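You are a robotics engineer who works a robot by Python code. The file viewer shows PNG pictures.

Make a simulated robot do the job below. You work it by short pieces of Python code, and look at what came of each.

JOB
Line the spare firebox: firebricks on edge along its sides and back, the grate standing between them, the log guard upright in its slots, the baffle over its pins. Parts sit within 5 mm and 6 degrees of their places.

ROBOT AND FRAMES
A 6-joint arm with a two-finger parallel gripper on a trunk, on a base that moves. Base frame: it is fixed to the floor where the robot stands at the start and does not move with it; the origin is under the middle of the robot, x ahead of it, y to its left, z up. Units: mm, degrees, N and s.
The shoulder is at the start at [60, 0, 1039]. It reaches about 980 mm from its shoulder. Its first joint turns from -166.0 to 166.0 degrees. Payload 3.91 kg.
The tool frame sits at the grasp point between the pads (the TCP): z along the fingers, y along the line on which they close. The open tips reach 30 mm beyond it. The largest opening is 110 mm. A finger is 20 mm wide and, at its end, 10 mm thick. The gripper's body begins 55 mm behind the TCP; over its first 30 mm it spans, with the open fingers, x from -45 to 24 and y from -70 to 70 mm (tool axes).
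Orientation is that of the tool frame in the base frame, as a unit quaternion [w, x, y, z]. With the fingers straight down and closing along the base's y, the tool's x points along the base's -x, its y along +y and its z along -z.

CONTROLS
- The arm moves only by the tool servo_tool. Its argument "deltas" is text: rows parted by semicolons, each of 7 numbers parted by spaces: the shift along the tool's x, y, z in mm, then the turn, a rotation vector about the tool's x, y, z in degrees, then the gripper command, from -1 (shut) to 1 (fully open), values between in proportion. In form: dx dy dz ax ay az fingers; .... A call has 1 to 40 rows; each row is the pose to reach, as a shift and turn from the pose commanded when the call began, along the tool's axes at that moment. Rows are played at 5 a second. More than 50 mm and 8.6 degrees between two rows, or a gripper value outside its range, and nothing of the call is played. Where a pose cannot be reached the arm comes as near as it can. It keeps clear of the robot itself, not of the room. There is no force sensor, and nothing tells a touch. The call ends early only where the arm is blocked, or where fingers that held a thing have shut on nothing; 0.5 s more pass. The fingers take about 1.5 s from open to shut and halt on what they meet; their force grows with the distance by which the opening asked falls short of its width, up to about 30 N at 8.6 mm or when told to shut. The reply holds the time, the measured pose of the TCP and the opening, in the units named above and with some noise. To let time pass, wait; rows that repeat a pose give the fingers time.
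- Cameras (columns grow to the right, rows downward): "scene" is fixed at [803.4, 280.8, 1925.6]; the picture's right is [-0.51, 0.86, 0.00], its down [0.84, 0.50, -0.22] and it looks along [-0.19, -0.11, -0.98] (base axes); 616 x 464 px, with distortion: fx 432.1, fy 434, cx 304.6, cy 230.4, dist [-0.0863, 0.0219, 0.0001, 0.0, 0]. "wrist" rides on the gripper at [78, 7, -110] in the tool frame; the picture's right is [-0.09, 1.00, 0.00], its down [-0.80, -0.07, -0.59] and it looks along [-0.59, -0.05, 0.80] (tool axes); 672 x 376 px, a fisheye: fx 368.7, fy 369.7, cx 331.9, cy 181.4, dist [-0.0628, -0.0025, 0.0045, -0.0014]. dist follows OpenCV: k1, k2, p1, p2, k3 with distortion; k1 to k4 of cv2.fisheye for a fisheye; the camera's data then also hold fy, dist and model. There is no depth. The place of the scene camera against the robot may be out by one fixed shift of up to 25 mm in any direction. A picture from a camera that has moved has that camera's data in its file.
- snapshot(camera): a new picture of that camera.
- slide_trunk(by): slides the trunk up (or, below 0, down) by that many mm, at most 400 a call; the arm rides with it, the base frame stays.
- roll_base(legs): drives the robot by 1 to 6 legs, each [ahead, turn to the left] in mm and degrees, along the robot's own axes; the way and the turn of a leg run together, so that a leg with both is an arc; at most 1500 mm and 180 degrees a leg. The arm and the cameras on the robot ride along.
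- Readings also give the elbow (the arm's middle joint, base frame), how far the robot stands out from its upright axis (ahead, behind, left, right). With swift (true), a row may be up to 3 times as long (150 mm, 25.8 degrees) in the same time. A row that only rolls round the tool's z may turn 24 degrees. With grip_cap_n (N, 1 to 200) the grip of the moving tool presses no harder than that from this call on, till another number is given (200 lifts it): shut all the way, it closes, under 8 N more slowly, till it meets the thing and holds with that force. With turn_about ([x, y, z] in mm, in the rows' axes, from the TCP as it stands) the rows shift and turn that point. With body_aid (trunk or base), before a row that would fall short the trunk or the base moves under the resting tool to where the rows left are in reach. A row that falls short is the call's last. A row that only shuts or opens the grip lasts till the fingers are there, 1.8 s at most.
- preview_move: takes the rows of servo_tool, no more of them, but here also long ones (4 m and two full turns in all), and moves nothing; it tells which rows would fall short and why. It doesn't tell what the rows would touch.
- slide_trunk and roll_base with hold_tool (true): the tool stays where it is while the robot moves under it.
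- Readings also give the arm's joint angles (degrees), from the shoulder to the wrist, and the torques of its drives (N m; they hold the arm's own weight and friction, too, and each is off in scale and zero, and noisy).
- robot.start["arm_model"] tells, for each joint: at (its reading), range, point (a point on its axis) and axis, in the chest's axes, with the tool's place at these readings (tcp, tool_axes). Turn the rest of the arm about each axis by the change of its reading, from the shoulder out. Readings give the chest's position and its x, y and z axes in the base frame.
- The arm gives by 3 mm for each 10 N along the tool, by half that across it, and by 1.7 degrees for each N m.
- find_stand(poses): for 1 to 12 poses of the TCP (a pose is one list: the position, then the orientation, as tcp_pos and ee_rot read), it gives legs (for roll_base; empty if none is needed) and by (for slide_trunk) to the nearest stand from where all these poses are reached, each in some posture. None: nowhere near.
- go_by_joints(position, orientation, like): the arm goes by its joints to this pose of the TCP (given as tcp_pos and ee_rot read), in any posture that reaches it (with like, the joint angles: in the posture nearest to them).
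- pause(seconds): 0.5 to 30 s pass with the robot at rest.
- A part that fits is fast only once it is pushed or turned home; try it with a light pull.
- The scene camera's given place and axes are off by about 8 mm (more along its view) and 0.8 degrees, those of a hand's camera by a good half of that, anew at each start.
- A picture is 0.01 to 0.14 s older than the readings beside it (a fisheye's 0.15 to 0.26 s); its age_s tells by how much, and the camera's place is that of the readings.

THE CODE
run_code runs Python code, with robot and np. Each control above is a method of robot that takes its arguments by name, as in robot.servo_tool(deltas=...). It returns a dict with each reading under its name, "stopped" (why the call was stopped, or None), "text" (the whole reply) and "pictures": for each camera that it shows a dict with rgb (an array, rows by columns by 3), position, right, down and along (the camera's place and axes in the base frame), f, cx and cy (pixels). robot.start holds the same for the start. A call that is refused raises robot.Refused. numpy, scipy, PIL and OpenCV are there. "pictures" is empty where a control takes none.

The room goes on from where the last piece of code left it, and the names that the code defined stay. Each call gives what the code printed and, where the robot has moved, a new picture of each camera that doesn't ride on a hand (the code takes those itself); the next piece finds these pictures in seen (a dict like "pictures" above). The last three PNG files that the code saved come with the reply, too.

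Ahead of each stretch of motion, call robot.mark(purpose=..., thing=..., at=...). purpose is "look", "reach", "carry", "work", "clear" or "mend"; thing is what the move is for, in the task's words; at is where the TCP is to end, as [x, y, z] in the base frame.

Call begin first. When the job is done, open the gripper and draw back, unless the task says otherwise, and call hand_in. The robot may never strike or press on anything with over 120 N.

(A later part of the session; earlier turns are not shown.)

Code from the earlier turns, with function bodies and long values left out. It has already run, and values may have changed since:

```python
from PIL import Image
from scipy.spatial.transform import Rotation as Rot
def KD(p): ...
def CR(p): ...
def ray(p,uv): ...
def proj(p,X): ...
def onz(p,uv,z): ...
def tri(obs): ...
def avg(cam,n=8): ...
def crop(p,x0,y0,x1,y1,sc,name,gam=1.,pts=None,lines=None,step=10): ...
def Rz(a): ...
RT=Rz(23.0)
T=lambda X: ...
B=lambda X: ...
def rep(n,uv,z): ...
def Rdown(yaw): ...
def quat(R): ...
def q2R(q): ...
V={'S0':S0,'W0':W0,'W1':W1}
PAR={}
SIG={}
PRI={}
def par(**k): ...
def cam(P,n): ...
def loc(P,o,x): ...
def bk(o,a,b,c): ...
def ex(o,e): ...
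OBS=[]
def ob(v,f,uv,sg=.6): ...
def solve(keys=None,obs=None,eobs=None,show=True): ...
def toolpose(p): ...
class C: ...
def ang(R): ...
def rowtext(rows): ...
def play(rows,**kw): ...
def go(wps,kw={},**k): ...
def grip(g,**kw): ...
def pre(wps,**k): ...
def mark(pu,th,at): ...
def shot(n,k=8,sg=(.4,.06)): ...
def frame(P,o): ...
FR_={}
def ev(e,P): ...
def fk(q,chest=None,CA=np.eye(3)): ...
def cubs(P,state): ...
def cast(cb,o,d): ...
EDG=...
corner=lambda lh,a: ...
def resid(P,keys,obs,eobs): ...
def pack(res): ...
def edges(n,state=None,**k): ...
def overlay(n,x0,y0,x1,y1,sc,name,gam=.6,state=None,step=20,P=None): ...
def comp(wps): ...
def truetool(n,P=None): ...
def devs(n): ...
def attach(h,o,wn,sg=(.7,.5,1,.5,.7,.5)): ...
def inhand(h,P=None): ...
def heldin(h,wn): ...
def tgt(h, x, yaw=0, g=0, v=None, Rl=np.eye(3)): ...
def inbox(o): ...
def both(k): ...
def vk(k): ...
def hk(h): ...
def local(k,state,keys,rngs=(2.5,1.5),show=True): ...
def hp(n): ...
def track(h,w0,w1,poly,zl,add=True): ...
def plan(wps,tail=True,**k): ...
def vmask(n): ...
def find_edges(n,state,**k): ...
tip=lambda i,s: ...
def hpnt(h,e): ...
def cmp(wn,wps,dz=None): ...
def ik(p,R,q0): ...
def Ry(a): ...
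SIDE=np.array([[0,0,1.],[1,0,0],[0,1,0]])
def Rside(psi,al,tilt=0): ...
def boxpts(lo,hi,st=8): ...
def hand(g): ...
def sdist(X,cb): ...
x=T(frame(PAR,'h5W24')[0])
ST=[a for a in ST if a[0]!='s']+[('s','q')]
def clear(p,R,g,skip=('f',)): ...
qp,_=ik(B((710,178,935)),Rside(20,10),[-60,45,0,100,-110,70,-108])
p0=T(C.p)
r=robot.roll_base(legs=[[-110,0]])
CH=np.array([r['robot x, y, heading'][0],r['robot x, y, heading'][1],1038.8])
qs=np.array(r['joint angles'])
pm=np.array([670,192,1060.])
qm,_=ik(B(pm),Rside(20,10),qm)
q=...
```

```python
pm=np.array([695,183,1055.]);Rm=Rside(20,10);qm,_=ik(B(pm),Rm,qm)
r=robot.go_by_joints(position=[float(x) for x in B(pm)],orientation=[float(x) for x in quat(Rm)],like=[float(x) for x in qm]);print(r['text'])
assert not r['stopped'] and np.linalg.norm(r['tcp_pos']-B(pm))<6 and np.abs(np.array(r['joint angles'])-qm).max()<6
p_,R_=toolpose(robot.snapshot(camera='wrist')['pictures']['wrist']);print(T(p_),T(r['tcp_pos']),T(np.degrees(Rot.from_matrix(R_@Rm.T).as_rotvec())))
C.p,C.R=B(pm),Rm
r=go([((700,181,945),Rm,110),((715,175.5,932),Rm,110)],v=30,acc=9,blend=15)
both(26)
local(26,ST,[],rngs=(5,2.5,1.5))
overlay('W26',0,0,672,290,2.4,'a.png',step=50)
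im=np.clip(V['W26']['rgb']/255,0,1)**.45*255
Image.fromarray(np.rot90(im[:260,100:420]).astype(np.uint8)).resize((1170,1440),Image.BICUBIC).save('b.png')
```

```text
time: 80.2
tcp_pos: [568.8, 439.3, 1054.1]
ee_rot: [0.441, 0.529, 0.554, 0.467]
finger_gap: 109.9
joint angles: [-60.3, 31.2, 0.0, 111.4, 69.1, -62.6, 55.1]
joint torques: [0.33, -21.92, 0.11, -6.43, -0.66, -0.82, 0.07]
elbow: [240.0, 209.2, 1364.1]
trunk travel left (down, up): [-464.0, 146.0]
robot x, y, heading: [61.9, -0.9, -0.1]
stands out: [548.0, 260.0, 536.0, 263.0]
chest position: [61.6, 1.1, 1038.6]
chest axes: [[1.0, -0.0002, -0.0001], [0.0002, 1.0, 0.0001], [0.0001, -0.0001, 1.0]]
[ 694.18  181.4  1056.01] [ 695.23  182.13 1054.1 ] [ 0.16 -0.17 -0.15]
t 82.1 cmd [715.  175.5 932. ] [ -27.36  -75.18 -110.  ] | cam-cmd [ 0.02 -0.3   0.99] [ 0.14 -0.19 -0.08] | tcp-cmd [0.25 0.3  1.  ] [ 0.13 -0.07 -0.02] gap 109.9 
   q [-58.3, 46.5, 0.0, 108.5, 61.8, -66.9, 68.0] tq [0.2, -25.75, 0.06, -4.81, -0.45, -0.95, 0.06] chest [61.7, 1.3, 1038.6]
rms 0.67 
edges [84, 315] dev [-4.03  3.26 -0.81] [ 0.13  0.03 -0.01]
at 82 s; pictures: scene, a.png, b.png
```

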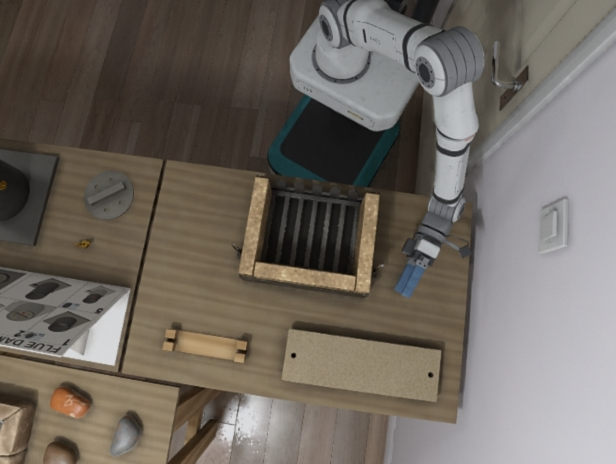

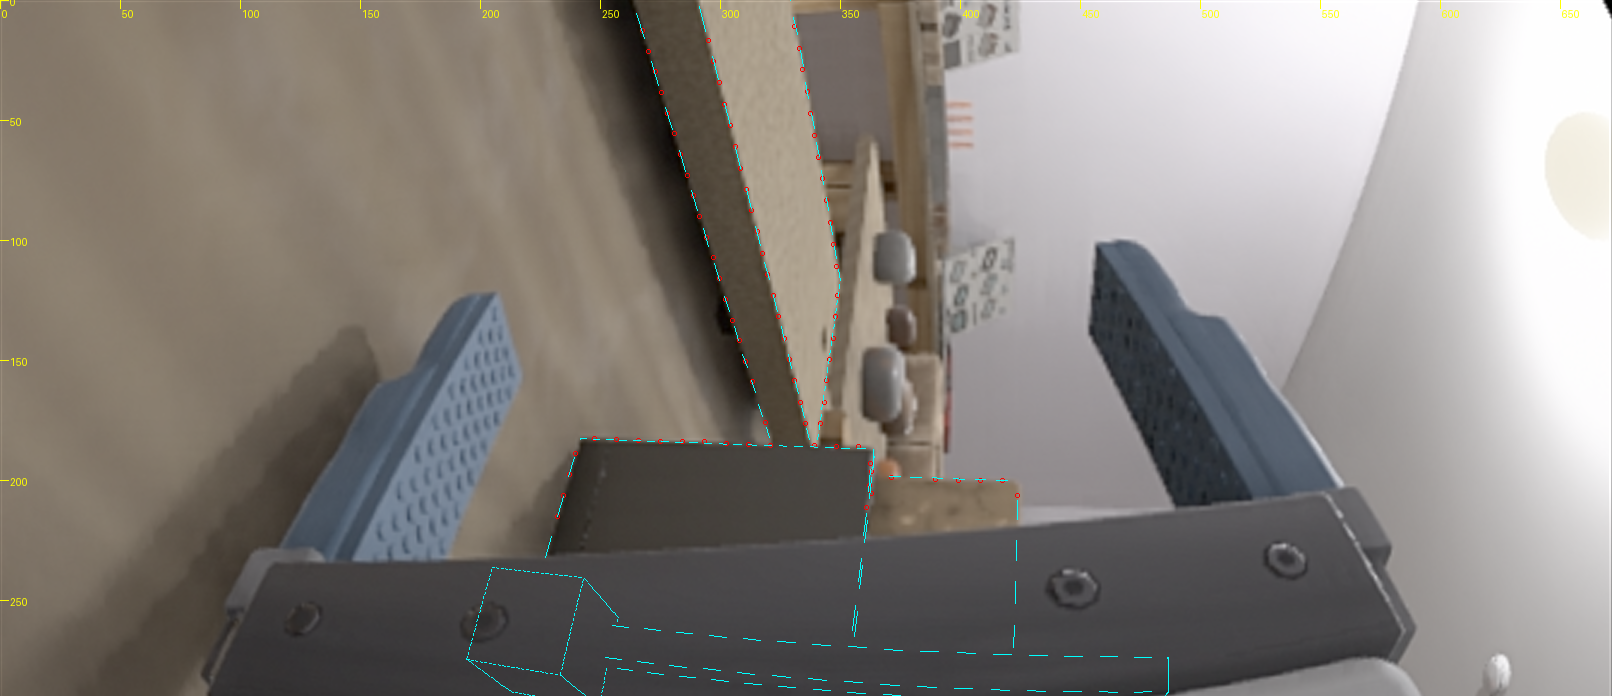

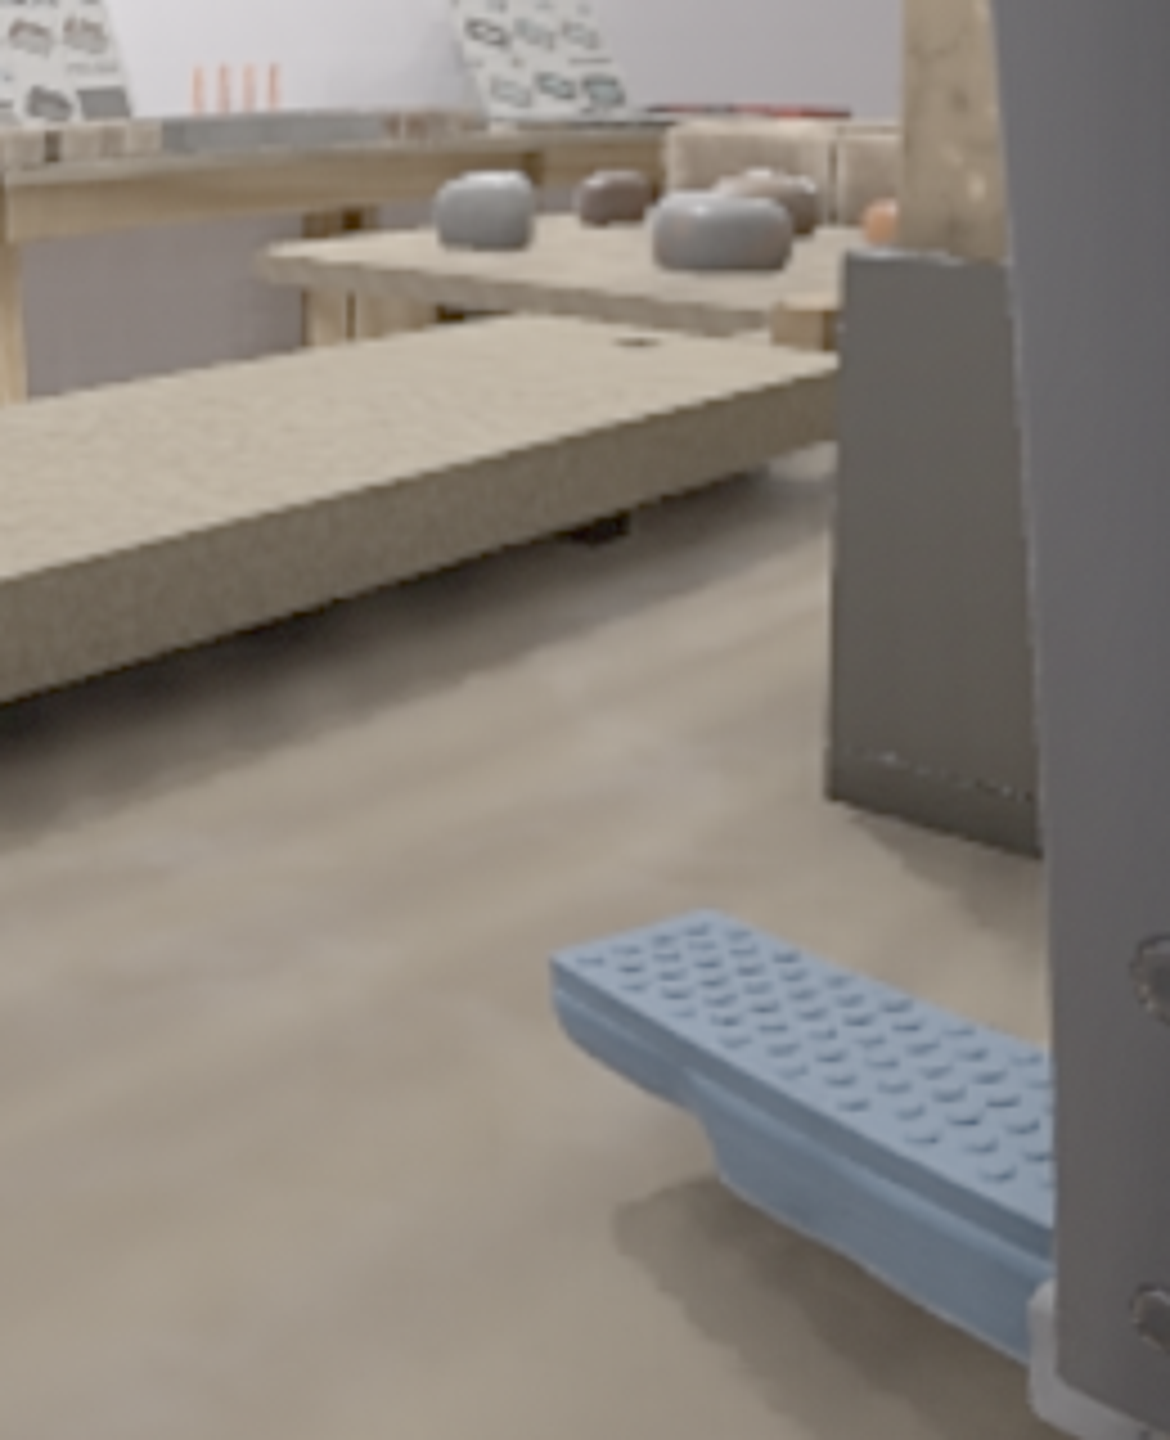

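```python
V['W26']['rgb']=avg('wrist',40)['rgb']
im=V['W26']['rgb'][0:190,240:340];im=np.clip(im/45,0,1)**.8*255
q=dict(V['W26']);q['rgb']=np.clip(V['W26']['rgb']/45,0,1)*255
crop(q,250,0,340,190,7,'a.png',.8);crop(q,285,110,320,160,22,'b.png',.8,step=5)
c=cam(PAR,'W26');t,Rf=frame(PAR,'f')
for uv in[(298.8,127),(298.5,133),(300.5,139)]: print(uv,(onz(c,uv,PAR['zt'])[0]-t)@Rf)
print((onz(c,[(265,0),(280,55),(293,100)],PAR['zt'])-t)@Rf)
```

```text
(298.8, 127) [-39.94 -92.83   0.  ]
(298.5, 133) [-45.36 -96.13   0.  ]
(300.5, 139) [ -45.4 -105.9    0. ]
[[-26.76  52.92   0.  ]
 [-30.56  -4.37   0.  ]
 [-33.07 -59.86   0.  ]]
at 82 s; pictures: a.png, b.png
```

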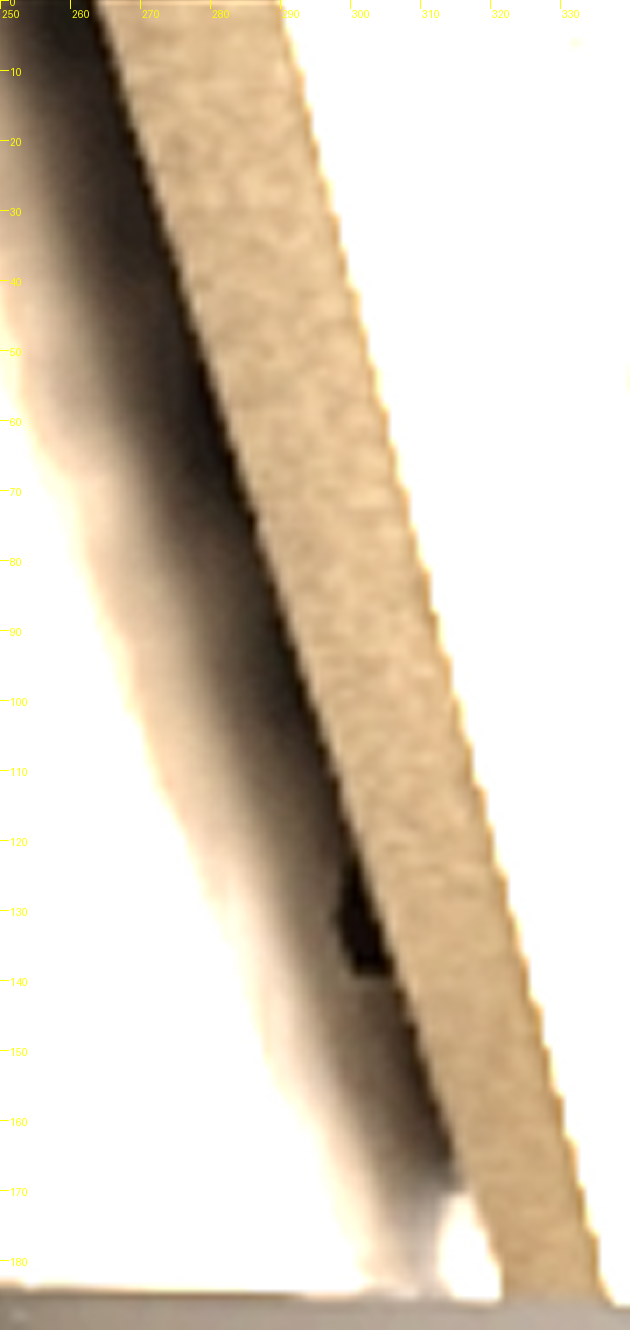

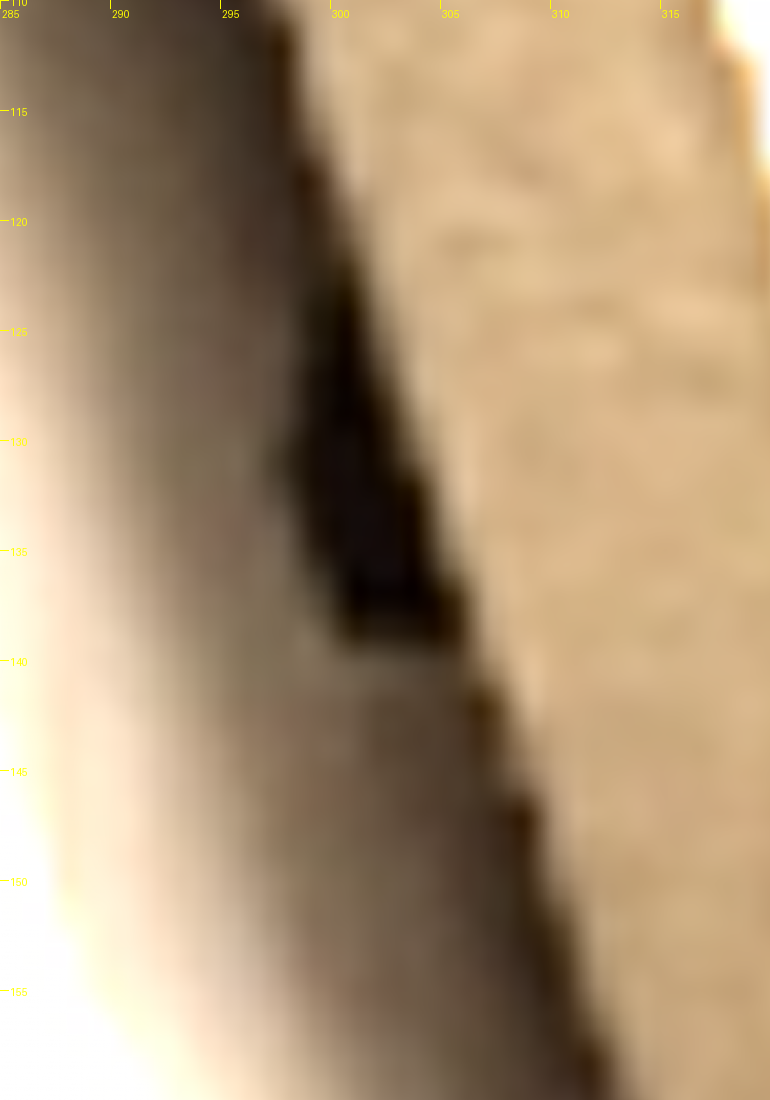

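```python
SIG['tipz']=2
for a in 'xyz': SIG['W26p'+a]=1.2
st_=B([-1,.4,.8]);PRI['W26px'],PRI['W26py'],PRI['W26pz']=st_
solve();print(devs('W26'))
P=PAR;tf,Rf=frame(P,'f')
def tippose(X,R,g):   # tool pose (table pos) that puts the lower pad's tip middle at base point X
    return (T(X-R@[0,-g/2,PAR['tipz']]),R,g)
PSI=20;Rg=Rf@Rz(-PSI)@Ry(10.5)@SIDE
def ftip(u,h): return tf+Rf@[u,-u*np.tan(np.radians(PSI)),h]
w1=tippose(ftip(-100,15),Rg,110);w2=tippose(ftip(-72,14),Rg,110);print(w1[0],w2[0],clear(B(w2[0]),Rg,110))
```

```text
rms 0.53 wpx=-2.36±0.21 wrx=-0.33±0.03 spx=-11.99±0.86 srx=-0.61±0.05 wpy=0.43±0.15 wry=-0.23±0.04 spy=0.54±0.73 sry=0.12±0.03 wpz=0.97±0.32 wrz=0.13±0.05 spz=18.16±1.24 srz=-0.04±0.05 zt=847.19±0.34 bu=755.10±0.33 bv=-63.97±0.30 ba=-0.30±0.05 hw=149.03±0.18 wt=3.91±0.05 ft=9.95±0.09 wh=84.42±0.14 df=250.60±0.30 pu=60.91±0.79 ph=165.58±0.40 pz=156.66±1.17 L=228.61±0.28 Wd=31.28±0.05 H=113.08±0.15 b1u=607.07±0.34 b1v=-308.76±0.29 b1a=2.63±0.07 b2u=804.81±0.47 b2v=-437.14±0.44 b2a=2.13±0.08 b3u=842.88±0.41 b3v=-254.81±0.35 b3a=91.18±0.07 gu=690.65±0.41 gv=237.11±0.53 ga=0.68±0.05 gL=227.85±0.27 gW=195.41±0.24 gH=25.41±0.13 fu=920.39±0.52 fv=101.16±0.47 fa=-0.29±0.05 fL=370.89±0.45 fW=120.03±0.16 fH=33.13±0.14 fT=19.62±0.09 s0=232.42±0.29 st=3.92±0.13 sf=4.31±0.20 sl=21.22±0.19 sh=65.00±0.39 sz=25.22±0.22 tipw=9.23±0.20 tipz=31.77±0.49 biasW=-0.02±0.01 biasS=0.10±0.01 qu=636.11±0.36 qv=-377.84±0.34 qa=2.45±0.06 qL=293.45±0.38 qT=6.83±0.05 qB=29.23±0.16 qH=90.91±0.29 qw=23.24±0.07 gb=11.25±0.03 gt=10.15±0.05 h1x=-0.05±0.12 h1y=-0.14±0.13 h1z=0.07±0.12 h1rx=0.22±0.16 h1ry=0.11±0.12 h1rz=0.09±0.07 p1u=639.22±0.31 p1v=69.36±0.37 p1a=0.18±0.07 p2u=637.78±0.35 p2v=-195.90±0.26 p2a=-0.37±0.08 p3u=738.00±0.32 p3v=-63.13±0.35 p3a=89.76±0.09 h2x=0.29±0.37 h2y=-0.04±0.13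 h2z=-0.65±0.27 h2rx=0.04±0.13 h2ry=0.21±0.21 h2rz=0.10±0.08 h3x=-0.05±0.37 h3y=0.57±0.14 h3z=-0.08±0.25 h3rx=0.11±0.23 h3ry=-0.16±0.21 h3rz=-0.05±0.10 h4x=-0.16±0.35 h4y=0.11±0.13 h4z=0.21±0.23 h4rx=0.09±0.04 h4ry=-0.13±0.08 h4rz=0.07±0.06 ru=620.91±0.26 rv=-63.63±0.28 ra=-90.19±0.06 h5x=1.20±0.28 h5y=-0.07±0.14 h5z=-0.01±0.43 h5rx=-0.19±0.09 h5ry=0.23±0.26 h5rz=0.04±0.11 su=513.99±0.32 sv=-64.48±1.16 sa=90.04±0.15
(array([-4.03,  3.15, -0.63]), array([ 0.13, -0.02, -0.03]))
[800.68 145.41 922.05] [828.63 135.08 921.05] fing:57/4.1/210 body:21/25.9/183 cam:102/80.3/96 wrist:35/54.3/116
at 82 s; pictures: none, as the robot has not moved
```

```python
w1=tippose(ftip(-110,18),Rg,110);w2=tippose(ftip(-82,18),Rg,110)
r=go([w1,w2+(10,)],v=26,acc=4,blend=10)
both(27)
for a in 'xyz': SIG['W27p'+a]=1.2
local(27,ST,[],rngs=(5,2.5,1.5))
def tipin(wn,g,o='f'):
    p,R=truetool(wn);t,Ro=frame(PAR,o);return [((p+R@x-t)@Ro).round(1) for x in([0,-g/2,PAR['tipz']],[0,-g/2-10,PAR['tipz']],[0,-g/2-15,PAR['tipz']-27])]
print(tipin('W27',110))
overlay('W27',100,0,500,250,4,'a.png',step=50)
p,R=truetool('W27');c=cam(PAR,'S27');Ls=[]
for lh in([(-10,55,-55),(10,70,31)],[(-10,-70,-55),(10,-55,31)],[(-24,-57,-95),(24,57,-55)]):
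    lh=np.array(lh,float);Ls+=[proj(c,[p+R@corner(lh,a),p+R@corner(lh,b)]) for a,b in EDG]
crop(V['S27'],350,250,460,360,10,'b.png',.7,lines=Ls)
```

```text
t 84.6 cmd [818.65 138.77 925.05] [ -27.57  -74.57 -110.29] | cam-cmd [-1.37 -1.26  1.38] [-0.03 -0.16  0.03] | tcp-cmd [ 0.51  0.31 -0.35] [ 0.11 -0.11  0.04] gap 109.9 
   q [-49.3, 52.8, 0.0, 93.8, 56.8, -58.4, 62.1] tq [-0.22, -27.91, 0.21, -5.51, -0.55, -0.98, 0.12] chest [61.8, 1.2, 1038.6]
rms 0.56 
edges [72, 305] dev [-3.71  1.34 -2.26] [ 0.02 -0.16  0.29]
[array([-85.5,  31.3,  15.8]), array([-87.2,  31.9,   6. ]), array([-113.1,   41.2,    5.9])]
at 85 s; pictures: scene, a.png, b.png
```

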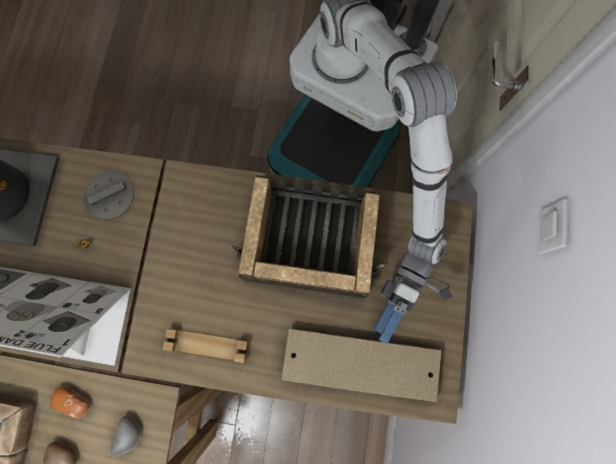

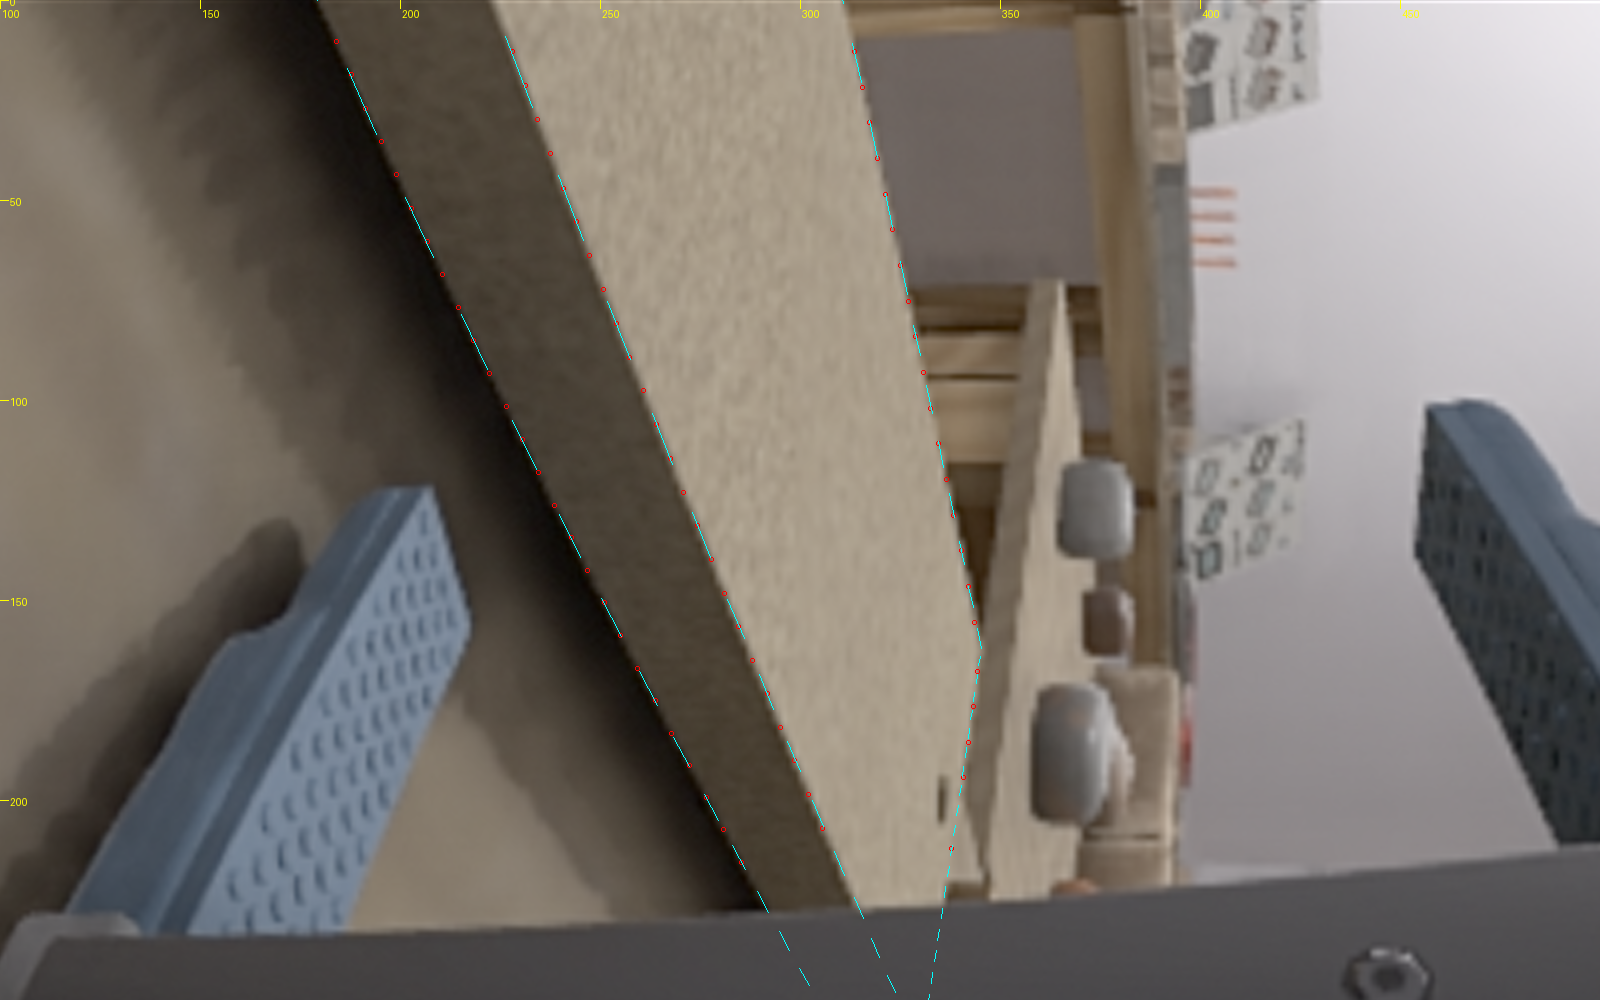

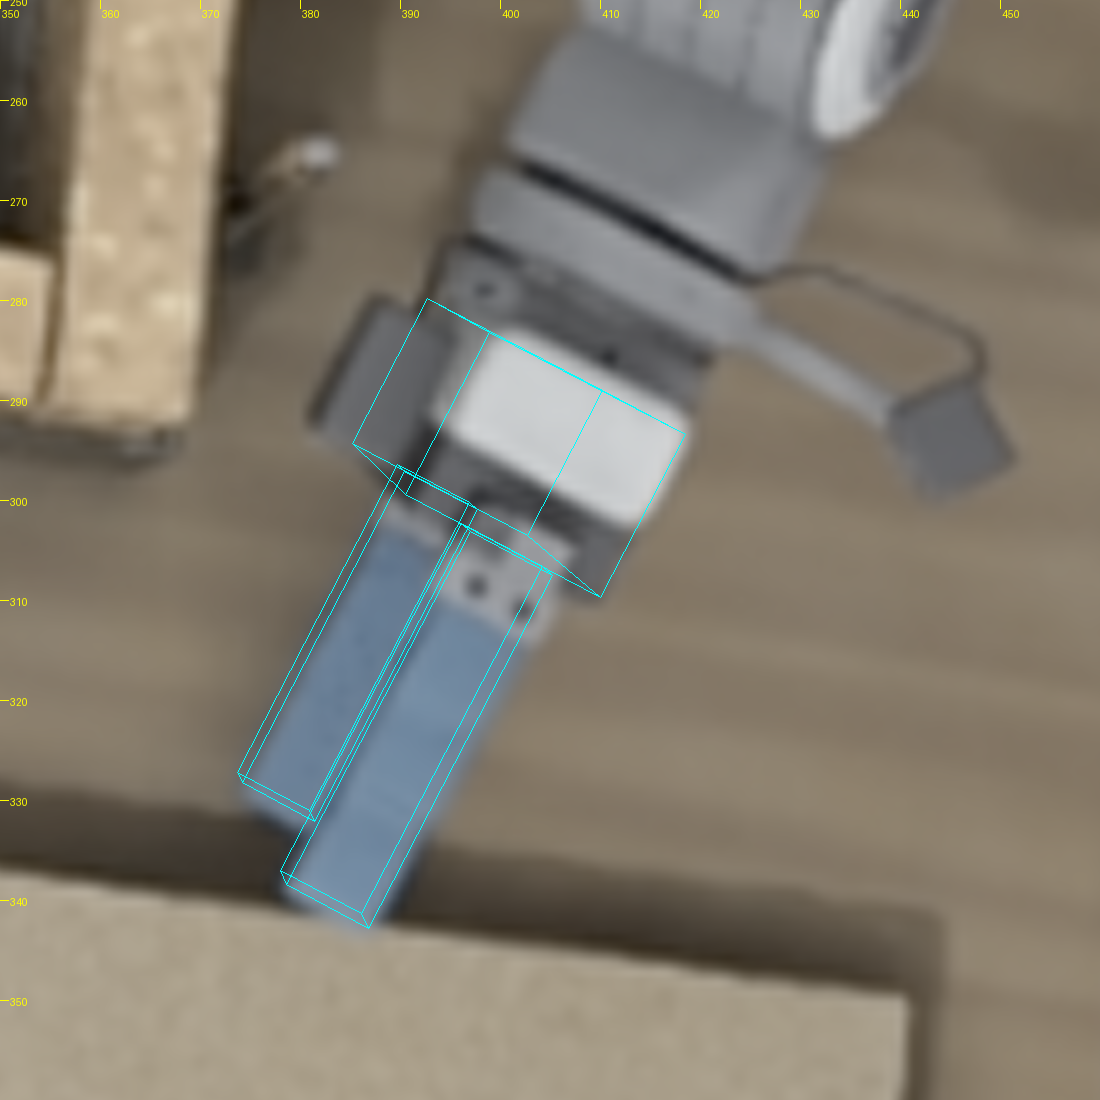

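```python
DEV=np.array([-2.0,.7,-2.2])
def cd(w,v=None): return (w[0]-DEV,)+w[1:]+((v,) if v else ())
wps=[cd(tippose(ftip(-72,10.6),Rg,110)),cd(tippose(ftip(-39,10.6),Rg,110))]
mark('reach','baffle',wps[-1][0])
r=go(wps,v=7,acc=2.5,blend=2)
both(28)
for a in 'xyz': SIG['W28p'+a]=.7;PRI['W28p'+a]=PAR['W28p'+a]=float((C.p+B([-3,1.2,-2.2])-toolpose(V['W28'])[0])['xyz'.index(a)])
def freeobj(o,t0,R0,sg):
    for a,s_ in zip(['x','y','z','rx','ry','rz'],sg): par(**{o+a:(0,s_)})
    FR_[o]=lambda P:(t0+R0@[P[o+'x'],P[o+'y'],P[o+'z']],R0@Rot.from_rotvec(np.radians([P[o+'rx'],P[o+'ry'],P[o+'rz']])).as_matrix())
    return hk(o)
ST=[a for a in ST if a[0]!='f']
ks=freeobj('f28',tf,Rf,(5,3,1,.3,1.5,2))
local(28,ST+[('f28','f')],ks,rngs=(5,2.5,1.5));print(tipin('W28',110,'f28'))
overlay('W28',100,0,500,250,4,'a.png',step=50);overlay('S28',270,260,470,420,7,'b.png')
```

```text
t 86.6 cmd [863.57 122.2  919.85] [ -27.57  -74.57 -110.29] | cam-cmd [-2.83  0.68  1.76] [-0.01  0.22  0.17] | tcp-cmd [-1.83  0.22  0.35] [0.11 0.33 0.22] gap 109.9 
   q [-46.1, 56.5, 0.0, 85.9, 56.0, -54.2, 59.0] tq [1.9, -29.36, 0.17, -7.23, -0.55, -1.11, 0.08] chest [61.2, 1.2, 1038.6]
rms 0.51 f28x=4.16±0.19 f28y=-1.54±0.24 f28z=0.09±0.58 f28rx=-0.07±0.13 f28ry=0.23±0.15 f28rz=-0.51±0.08
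edges [69, 304] dev [-3.99  1.53 -2.46] [0.01 0.26 0.2 ]
[array([-45.6,  16.2,  10. ]), array([-47.3,  16.8,   0.2]), array([-73.2,  25.9,   0.2])]
at 87 s; pictures: scene, a.png, b.png
```

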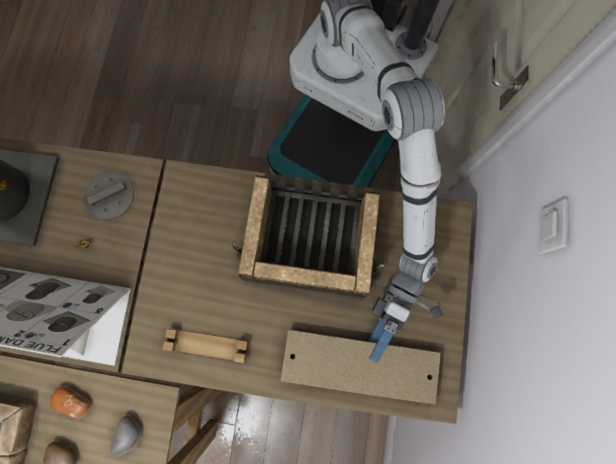

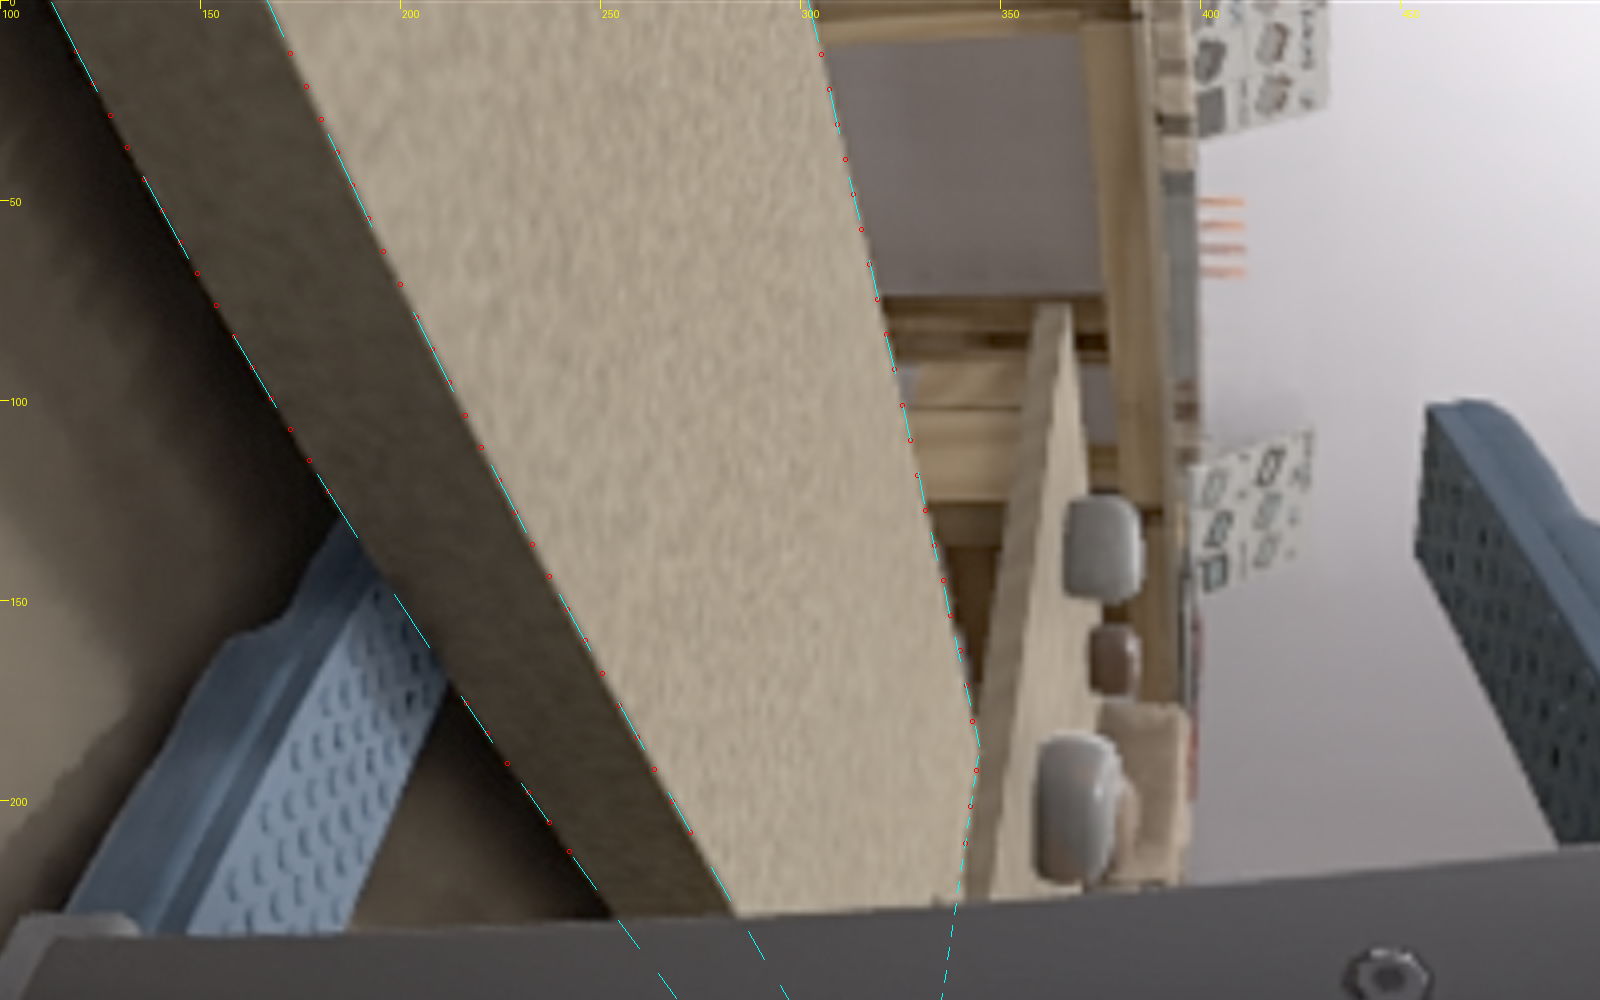

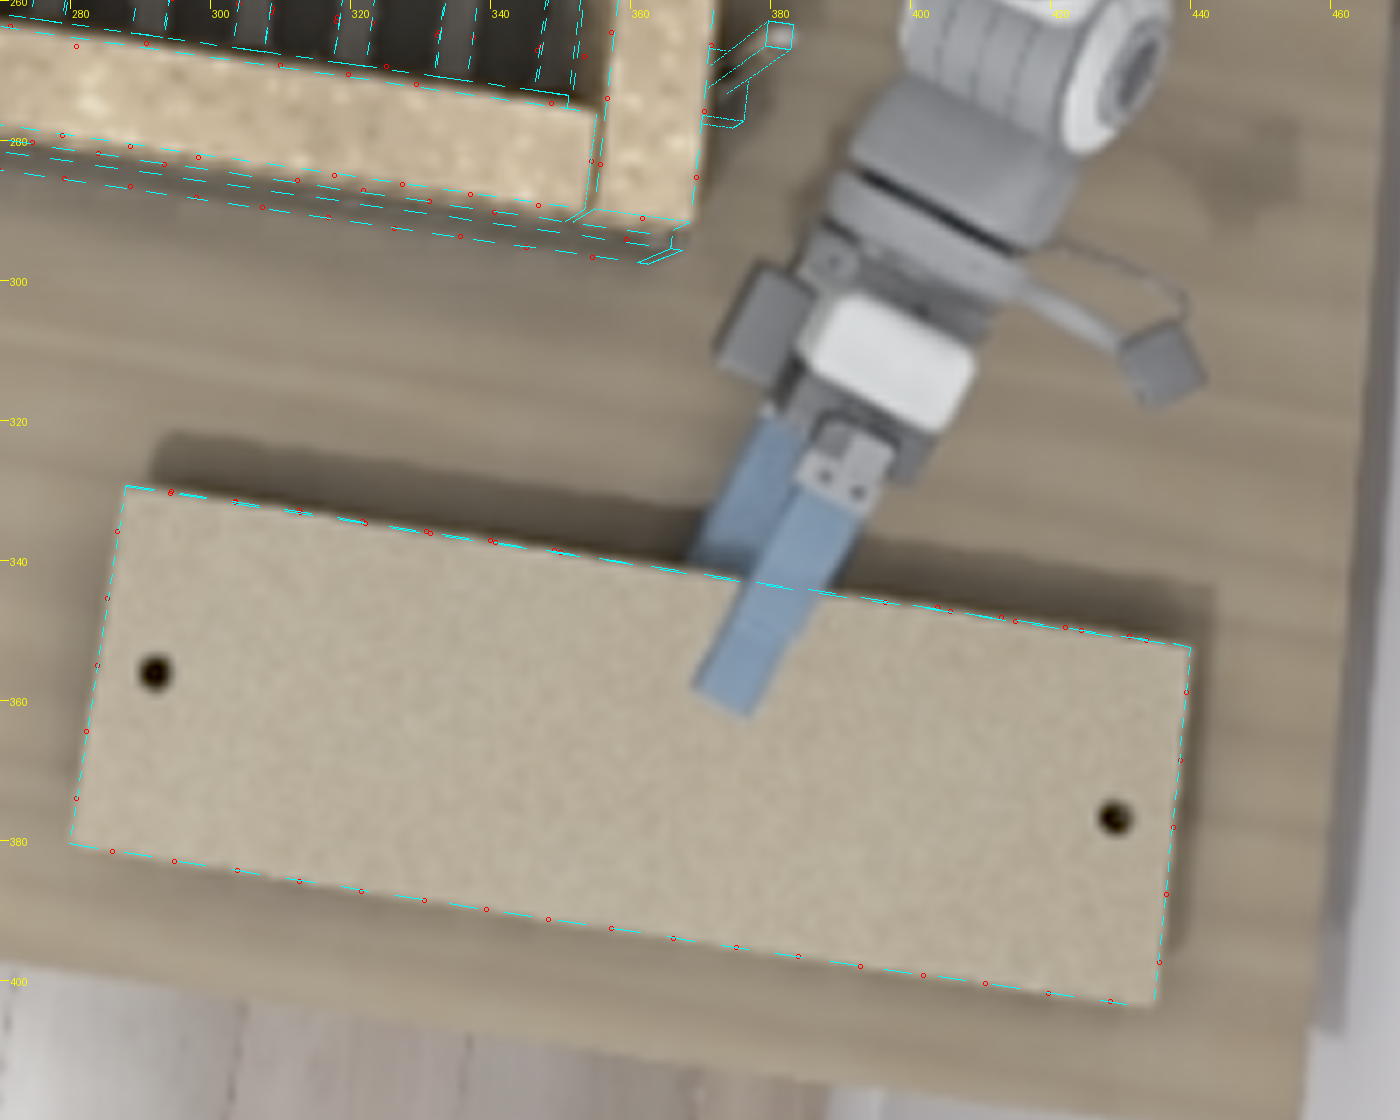

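```python
p0=T(C.p);mark('work','baffle',p0+[5,2.4,1])
rows=[(B(p0+np.array([5*s*s,2.4*s,1*s])),C.R,110-76*s) for s in np.linspace(0,1,9)[1:]]
r=play(rows)
both(29)
for a in 'xyz': SIG['W29p'+a]=.7;PRI['W29p'+a]=PAR['W29p'+a]=float((C.p+B([-2.5,1,-2.2])-toolpose(V['W29'])[0])['xyz'.index(a)])
crop(V['W29'],100,0,500,250,4,'a.png',.5,step=20);crop(V['S29'],270,260,470,420,7,'b.png',.7,step=20)
```

```text
t 89.9 cmd [868.57 124.6  920.85] [ -27.57  -74.57 -110.29] | cam-cmd [ 0.42 -0.29  0.39] [-0.36  0.17 -0.1 ] | tcp-cmd [ 0.57 -0.1  -0.75] [-0.37  0.15 -0.2 ] gap 34.8 
   q [-46.1, 57.2, 0.0, 84.1, 57.0, -54.0, 57.5] tq [-0.24, -31.89, 0.23, -7.28, -0.74, -1.37, 0.13] chest [61.9, 1.3, 1038.6]
at 90 s; pictures: scene, a.png, b.png
```

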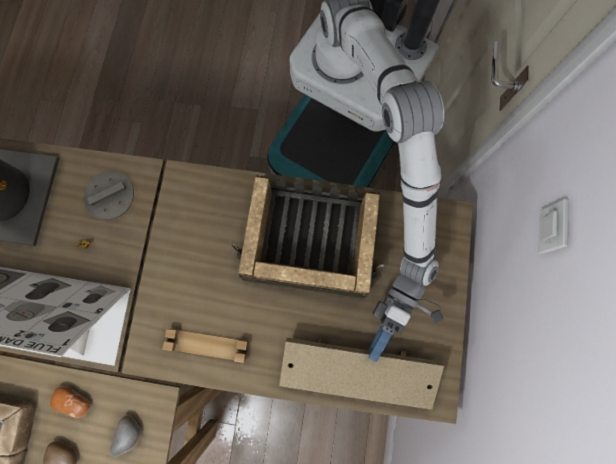

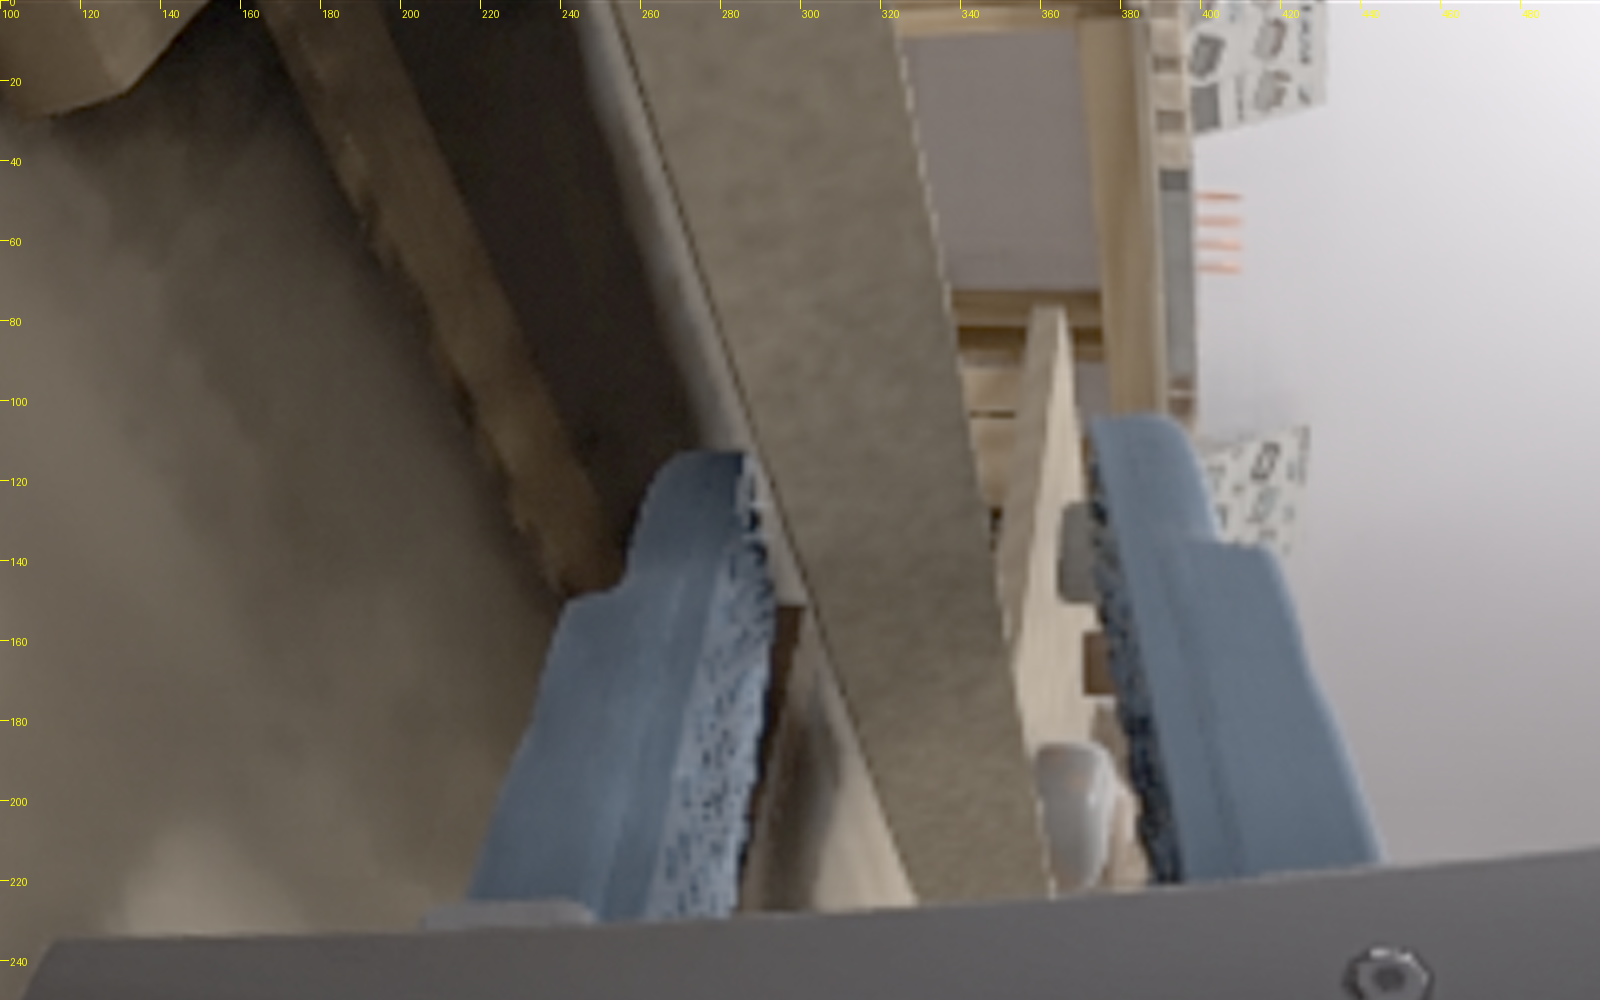

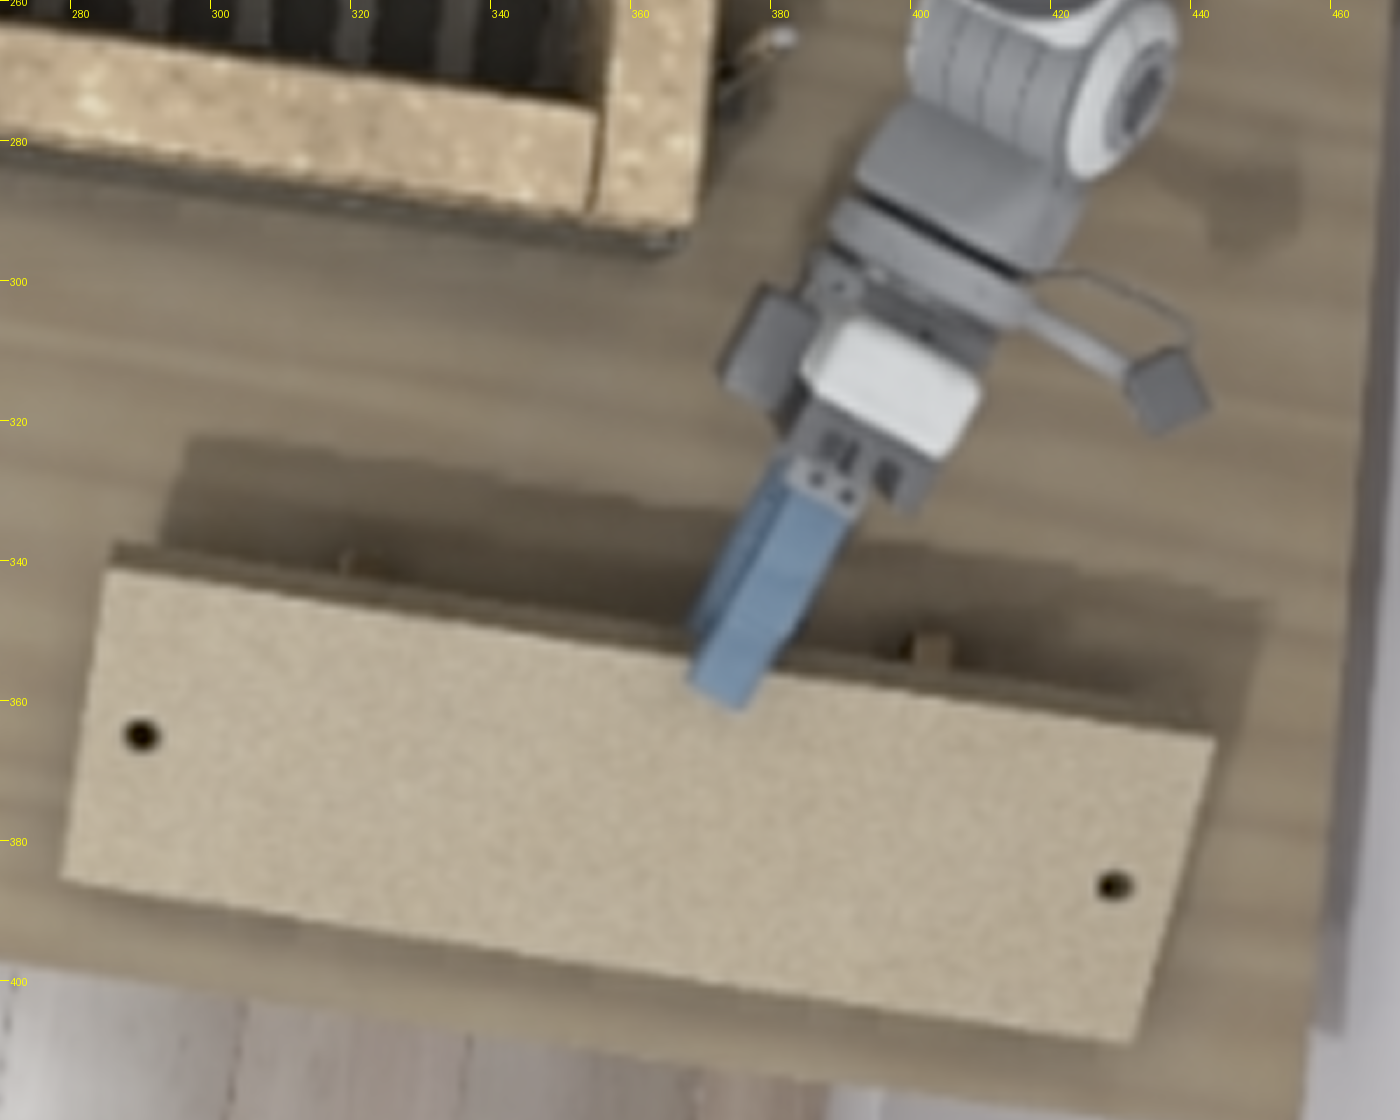

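```python
t28,R28=frame(PAR,'f28');R28=RT@Rz(PAR['fa']+PAR['f28rz']);t28[2]=PAR['zt']
pv=np.array([41,0,13.5]);R0=R28@Ry(24);t0=t28+R28@pv-R0@pv
ks=freeobj('f29',t0,R0,(5,3,3,.5,4,2))
def fpnt(o,e): return lambda P:frame(P,o)[0]+frame(P,o)[1]@ev(e,P)
ob('S29',fpnt('f29','(0,-ph,fH)'),(290.2,365));ob('S29',fpnt('f29','(0,ph,fH)'),(429.2,386.6))
for e,uv in {'(-fW/2,-fL/2,fH)':(285,341.2),'(-fW/2,fL/2,fH)':(443.7,365.5),'(fW/2,fL/2,fH)':(431.7,409),'(fW/2,-fL/2,fH)':(278.6,385.6)}.items(): ob('S29',fpnt('f29',e),uv)
solve(ks,[o for o in OBS if o[0]=='S29'],{})
local(29,ST+[('f29','f')],ks,rngs=(8,4,1.5));print(tipin('W29',34.8,'f29'),inbox('f29'))
overlay('W29',100,0,500,250,4,'a.png',step=50);overlay('S29',270,260,470,420,7,'b.png')
print((onz(cam(PAR,'S29'),[(400.3,350.3),(406.3,351),(318.5,338.5)],PAR['zt']+13.5)-tf)@Rf)
```

```text
rms 0.44 f29x=7.83±1.57 f29y=-1.41±0.67 f29z=1.34±2.22 f29rx=-0.02±0.44 f29ry=2.46±1.12 f29rz=-0.16±0.31
rms 0.6 f29x=7.07±0.37 f29y=-1.48±0.23 f29z=1.97±0.63 f29rx=-0.34±0.14 f29ry=3.18±0.15 f29rz=-0.37±0.12
edges [59, 302] dev [ 0.69  0.28 -2.16] [-0.36  0.05 -0.03]
[array([-45.4,  16.1,  12.7]), array([-42.4,  16.7,   3.1]), array([-65.5,  25.8,  -8.7])] (array([173.9 , 162.92,  16.77]), array([-0.11, 27.19, -0.8 ]))
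[[ -45.89   92.28   13.5 ]
 [ -46.2   107.14   13.5 ]
 [ -46.2  -109.96   13.5 ]]
at 90 s; pictures: a.png, b.png
```

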